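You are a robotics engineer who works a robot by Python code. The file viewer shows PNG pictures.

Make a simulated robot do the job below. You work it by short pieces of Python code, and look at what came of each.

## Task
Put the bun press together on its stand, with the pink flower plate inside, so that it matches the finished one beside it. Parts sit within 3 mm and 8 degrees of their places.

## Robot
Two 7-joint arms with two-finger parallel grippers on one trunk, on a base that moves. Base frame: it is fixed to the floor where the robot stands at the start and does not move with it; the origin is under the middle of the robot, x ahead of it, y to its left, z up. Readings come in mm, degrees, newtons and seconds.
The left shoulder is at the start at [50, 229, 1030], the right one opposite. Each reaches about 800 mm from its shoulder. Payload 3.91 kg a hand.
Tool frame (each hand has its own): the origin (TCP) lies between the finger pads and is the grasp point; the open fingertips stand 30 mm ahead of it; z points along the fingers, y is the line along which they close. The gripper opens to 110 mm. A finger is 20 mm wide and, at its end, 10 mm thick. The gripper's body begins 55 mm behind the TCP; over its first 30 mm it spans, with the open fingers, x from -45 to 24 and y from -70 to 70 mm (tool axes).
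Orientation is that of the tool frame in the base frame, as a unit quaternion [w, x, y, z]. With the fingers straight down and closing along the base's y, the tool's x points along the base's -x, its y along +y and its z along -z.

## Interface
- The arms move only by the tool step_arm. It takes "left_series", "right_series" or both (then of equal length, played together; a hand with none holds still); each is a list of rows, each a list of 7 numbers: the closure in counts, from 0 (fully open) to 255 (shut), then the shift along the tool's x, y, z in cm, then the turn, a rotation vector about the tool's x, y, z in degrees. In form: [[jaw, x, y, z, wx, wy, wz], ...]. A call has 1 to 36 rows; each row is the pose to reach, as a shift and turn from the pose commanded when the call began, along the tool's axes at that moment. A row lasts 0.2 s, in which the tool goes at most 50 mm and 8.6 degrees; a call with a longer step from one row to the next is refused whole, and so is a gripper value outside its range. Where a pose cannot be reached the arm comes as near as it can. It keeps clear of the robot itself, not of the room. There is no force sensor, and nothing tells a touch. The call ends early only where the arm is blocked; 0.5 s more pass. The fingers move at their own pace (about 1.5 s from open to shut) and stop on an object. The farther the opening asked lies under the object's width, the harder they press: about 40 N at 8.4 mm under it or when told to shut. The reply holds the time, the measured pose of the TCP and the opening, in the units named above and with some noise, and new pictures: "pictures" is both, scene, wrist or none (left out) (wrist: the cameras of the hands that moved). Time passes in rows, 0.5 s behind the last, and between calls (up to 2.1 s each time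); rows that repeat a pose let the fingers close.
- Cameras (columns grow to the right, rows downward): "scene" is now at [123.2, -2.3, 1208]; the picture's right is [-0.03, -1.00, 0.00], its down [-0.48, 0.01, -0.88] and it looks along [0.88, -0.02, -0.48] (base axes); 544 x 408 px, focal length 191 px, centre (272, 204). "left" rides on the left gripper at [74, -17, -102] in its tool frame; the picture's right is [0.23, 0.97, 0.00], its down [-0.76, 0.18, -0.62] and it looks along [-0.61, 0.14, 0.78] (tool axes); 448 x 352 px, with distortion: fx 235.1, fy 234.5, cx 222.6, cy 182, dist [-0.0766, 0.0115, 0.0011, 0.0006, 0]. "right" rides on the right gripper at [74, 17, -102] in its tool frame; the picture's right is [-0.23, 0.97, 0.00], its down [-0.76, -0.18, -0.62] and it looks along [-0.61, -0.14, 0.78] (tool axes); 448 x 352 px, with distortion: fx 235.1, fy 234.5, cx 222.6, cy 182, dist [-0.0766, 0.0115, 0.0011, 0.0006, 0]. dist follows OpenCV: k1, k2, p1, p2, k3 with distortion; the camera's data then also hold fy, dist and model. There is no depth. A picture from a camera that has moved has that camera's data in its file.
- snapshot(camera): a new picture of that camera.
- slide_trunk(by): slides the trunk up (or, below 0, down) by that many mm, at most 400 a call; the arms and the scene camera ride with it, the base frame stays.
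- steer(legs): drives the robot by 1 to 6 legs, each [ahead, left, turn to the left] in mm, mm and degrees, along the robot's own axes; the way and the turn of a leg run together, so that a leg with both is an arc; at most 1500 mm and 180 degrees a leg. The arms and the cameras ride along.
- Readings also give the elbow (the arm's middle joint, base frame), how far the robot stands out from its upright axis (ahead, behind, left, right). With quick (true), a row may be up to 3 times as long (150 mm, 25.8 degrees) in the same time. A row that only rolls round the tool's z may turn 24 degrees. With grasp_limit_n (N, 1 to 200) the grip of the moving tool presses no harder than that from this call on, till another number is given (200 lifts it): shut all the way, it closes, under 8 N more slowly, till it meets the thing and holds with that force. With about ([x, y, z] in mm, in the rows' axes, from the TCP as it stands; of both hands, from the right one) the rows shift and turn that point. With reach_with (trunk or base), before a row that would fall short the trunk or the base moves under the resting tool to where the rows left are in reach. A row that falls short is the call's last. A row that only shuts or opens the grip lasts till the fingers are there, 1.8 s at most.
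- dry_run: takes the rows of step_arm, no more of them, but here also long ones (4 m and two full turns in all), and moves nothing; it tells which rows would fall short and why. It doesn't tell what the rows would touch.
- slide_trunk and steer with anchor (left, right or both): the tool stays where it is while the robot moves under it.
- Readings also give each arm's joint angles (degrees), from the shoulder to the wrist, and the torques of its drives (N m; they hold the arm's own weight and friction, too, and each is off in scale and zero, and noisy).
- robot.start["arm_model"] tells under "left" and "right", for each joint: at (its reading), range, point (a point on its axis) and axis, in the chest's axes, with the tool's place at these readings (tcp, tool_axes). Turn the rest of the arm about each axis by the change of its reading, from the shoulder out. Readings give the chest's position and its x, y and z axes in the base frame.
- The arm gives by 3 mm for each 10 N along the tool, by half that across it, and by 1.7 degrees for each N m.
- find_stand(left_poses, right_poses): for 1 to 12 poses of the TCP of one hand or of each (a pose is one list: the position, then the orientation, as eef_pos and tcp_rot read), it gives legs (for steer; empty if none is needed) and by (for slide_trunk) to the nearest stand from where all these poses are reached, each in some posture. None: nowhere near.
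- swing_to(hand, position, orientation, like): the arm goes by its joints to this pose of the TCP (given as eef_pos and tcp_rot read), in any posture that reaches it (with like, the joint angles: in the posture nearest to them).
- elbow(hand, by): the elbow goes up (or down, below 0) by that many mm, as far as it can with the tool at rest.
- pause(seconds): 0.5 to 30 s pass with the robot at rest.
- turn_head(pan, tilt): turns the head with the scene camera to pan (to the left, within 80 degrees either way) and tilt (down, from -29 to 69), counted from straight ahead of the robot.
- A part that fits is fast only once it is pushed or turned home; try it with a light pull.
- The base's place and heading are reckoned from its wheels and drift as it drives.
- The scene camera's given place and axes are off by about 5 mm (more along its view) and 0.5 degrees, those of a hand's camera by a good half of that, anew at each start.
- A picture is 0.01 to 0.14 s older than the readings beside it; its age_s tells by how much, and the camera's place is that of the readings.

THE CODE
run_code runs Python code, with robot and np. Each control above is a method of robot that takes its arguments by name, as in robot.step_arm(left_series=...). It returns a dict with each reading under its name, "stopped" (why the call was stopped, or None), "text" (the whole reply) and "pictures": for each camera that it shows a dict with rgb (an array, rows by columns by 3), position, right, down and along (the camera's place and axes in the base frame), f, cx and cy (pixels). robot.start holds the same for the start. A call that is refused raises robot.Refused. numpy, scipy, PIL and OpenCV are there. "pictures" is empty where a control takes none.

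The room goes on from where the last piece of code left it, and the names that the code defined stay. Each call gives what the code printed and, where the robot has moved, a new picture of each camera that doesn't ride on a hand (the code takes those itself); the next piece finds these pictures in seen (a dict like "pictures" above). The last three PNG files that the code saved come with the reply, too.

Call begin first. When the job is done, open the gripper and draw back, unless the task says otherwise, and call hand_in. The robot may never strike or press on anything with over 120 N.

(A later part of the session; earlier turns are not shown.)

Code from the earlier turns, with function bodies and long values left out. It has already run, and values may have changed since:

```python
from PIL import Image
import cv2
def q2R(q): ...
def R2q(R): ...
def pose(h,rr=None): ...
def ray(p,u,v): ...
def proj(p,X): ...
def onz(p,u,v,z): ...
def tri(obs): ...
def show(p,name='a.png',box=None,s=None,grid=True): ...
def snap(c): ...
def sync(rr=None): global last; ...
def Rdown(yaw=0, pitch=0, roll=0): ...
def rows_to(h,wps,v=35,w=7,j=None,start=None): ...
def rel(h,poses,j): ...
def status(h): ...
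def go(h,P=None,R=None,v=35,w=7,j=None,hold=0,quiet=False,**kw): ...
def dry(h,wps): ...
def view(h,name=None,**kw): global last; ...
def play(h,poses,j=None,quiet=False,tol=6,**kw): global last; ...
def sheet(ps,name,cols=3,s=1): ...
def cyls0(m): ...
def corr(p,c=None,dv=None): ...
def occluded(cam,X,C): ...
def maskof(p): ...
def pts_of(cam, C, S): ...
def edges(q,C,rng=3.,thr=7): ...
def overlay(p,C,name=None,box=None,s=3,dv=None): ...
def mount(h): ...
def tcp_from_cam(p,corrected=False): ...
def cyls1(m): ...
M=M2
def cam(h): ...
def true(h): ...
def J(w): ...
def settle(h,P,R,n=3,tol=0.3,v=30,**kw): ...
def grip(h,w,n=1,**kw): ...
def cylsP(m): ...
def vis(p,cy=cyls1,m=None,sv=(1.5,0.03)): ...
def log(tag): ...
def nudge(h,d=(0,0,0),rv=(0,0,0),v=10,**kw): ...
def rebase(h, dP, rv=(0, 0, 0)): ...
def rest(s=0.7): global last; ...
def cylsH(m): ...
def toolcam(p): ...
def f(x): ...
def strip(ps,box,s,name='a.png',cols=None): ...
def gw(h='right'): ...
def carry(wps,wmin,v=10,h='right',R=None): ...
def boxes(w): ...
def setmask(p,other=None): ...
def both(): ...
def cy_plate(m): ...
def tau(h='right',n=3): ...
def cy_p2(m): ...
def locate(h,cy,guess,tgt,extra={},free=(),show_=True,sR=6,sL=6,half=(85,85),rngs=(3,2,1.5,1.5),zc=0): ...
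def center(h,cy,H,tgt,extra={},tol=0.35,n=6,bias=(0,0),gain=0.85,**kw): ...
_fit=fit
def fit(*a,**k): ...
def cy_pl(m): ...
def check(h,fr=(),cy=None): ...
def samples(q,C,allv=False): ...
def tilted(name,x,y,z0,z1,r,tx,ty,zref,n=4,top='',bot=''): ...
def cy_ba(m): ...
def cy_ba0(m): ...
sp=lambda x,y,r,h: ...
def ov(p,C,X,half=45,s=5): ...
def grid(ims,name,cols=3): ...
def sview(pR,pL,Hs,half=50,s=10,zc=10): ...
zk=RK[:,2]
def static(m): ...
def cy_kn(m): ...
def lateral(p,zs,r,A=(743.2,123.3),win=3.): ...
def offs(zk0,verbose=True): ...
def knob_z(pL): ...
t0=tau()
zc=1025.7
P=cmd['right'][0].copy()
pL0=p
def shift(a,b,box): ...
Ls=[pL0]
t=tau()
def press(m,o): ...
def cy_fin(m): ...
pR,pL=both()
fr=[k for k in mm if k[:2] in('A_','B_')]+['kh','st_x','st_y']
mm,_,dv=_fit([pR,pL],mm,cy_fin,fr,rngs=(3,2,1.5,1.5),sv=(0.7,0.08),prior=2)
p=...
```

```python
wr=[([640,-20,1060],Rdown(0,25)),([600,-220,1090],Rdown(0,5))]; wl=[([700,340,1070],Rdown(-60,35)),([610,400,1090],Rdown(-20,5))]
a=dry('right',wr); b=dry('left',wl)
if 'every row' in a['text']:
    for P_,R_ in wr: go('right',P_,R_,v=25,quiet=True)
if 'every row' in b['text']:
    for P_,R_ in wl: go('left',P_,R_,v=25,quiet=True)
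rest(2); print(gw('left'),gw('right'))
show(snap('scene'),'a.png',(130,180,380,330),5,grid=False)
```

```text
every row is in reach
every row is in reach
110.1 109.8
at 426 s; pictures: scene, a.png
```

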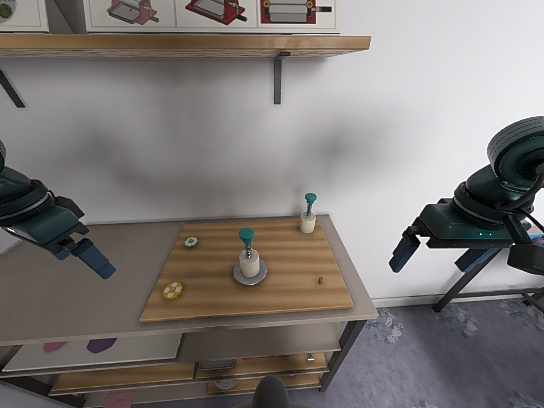

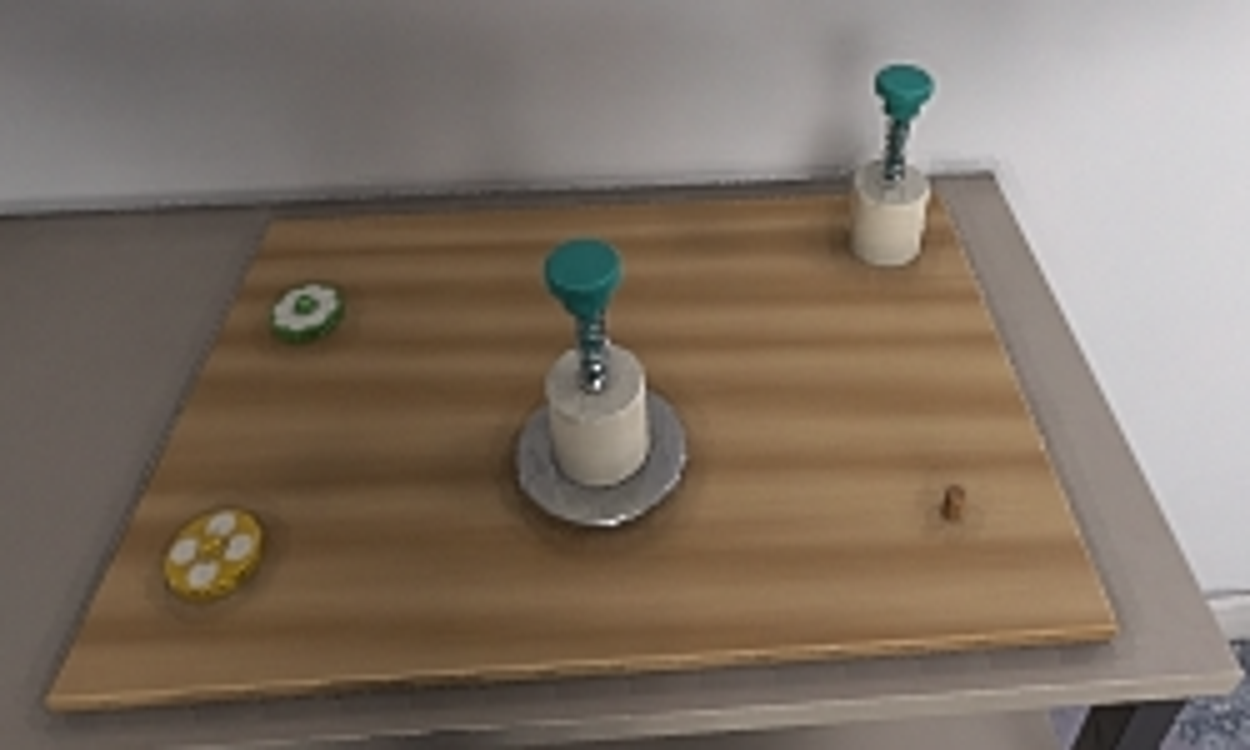

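Request:
hand_in()

```text
Handed in.
```

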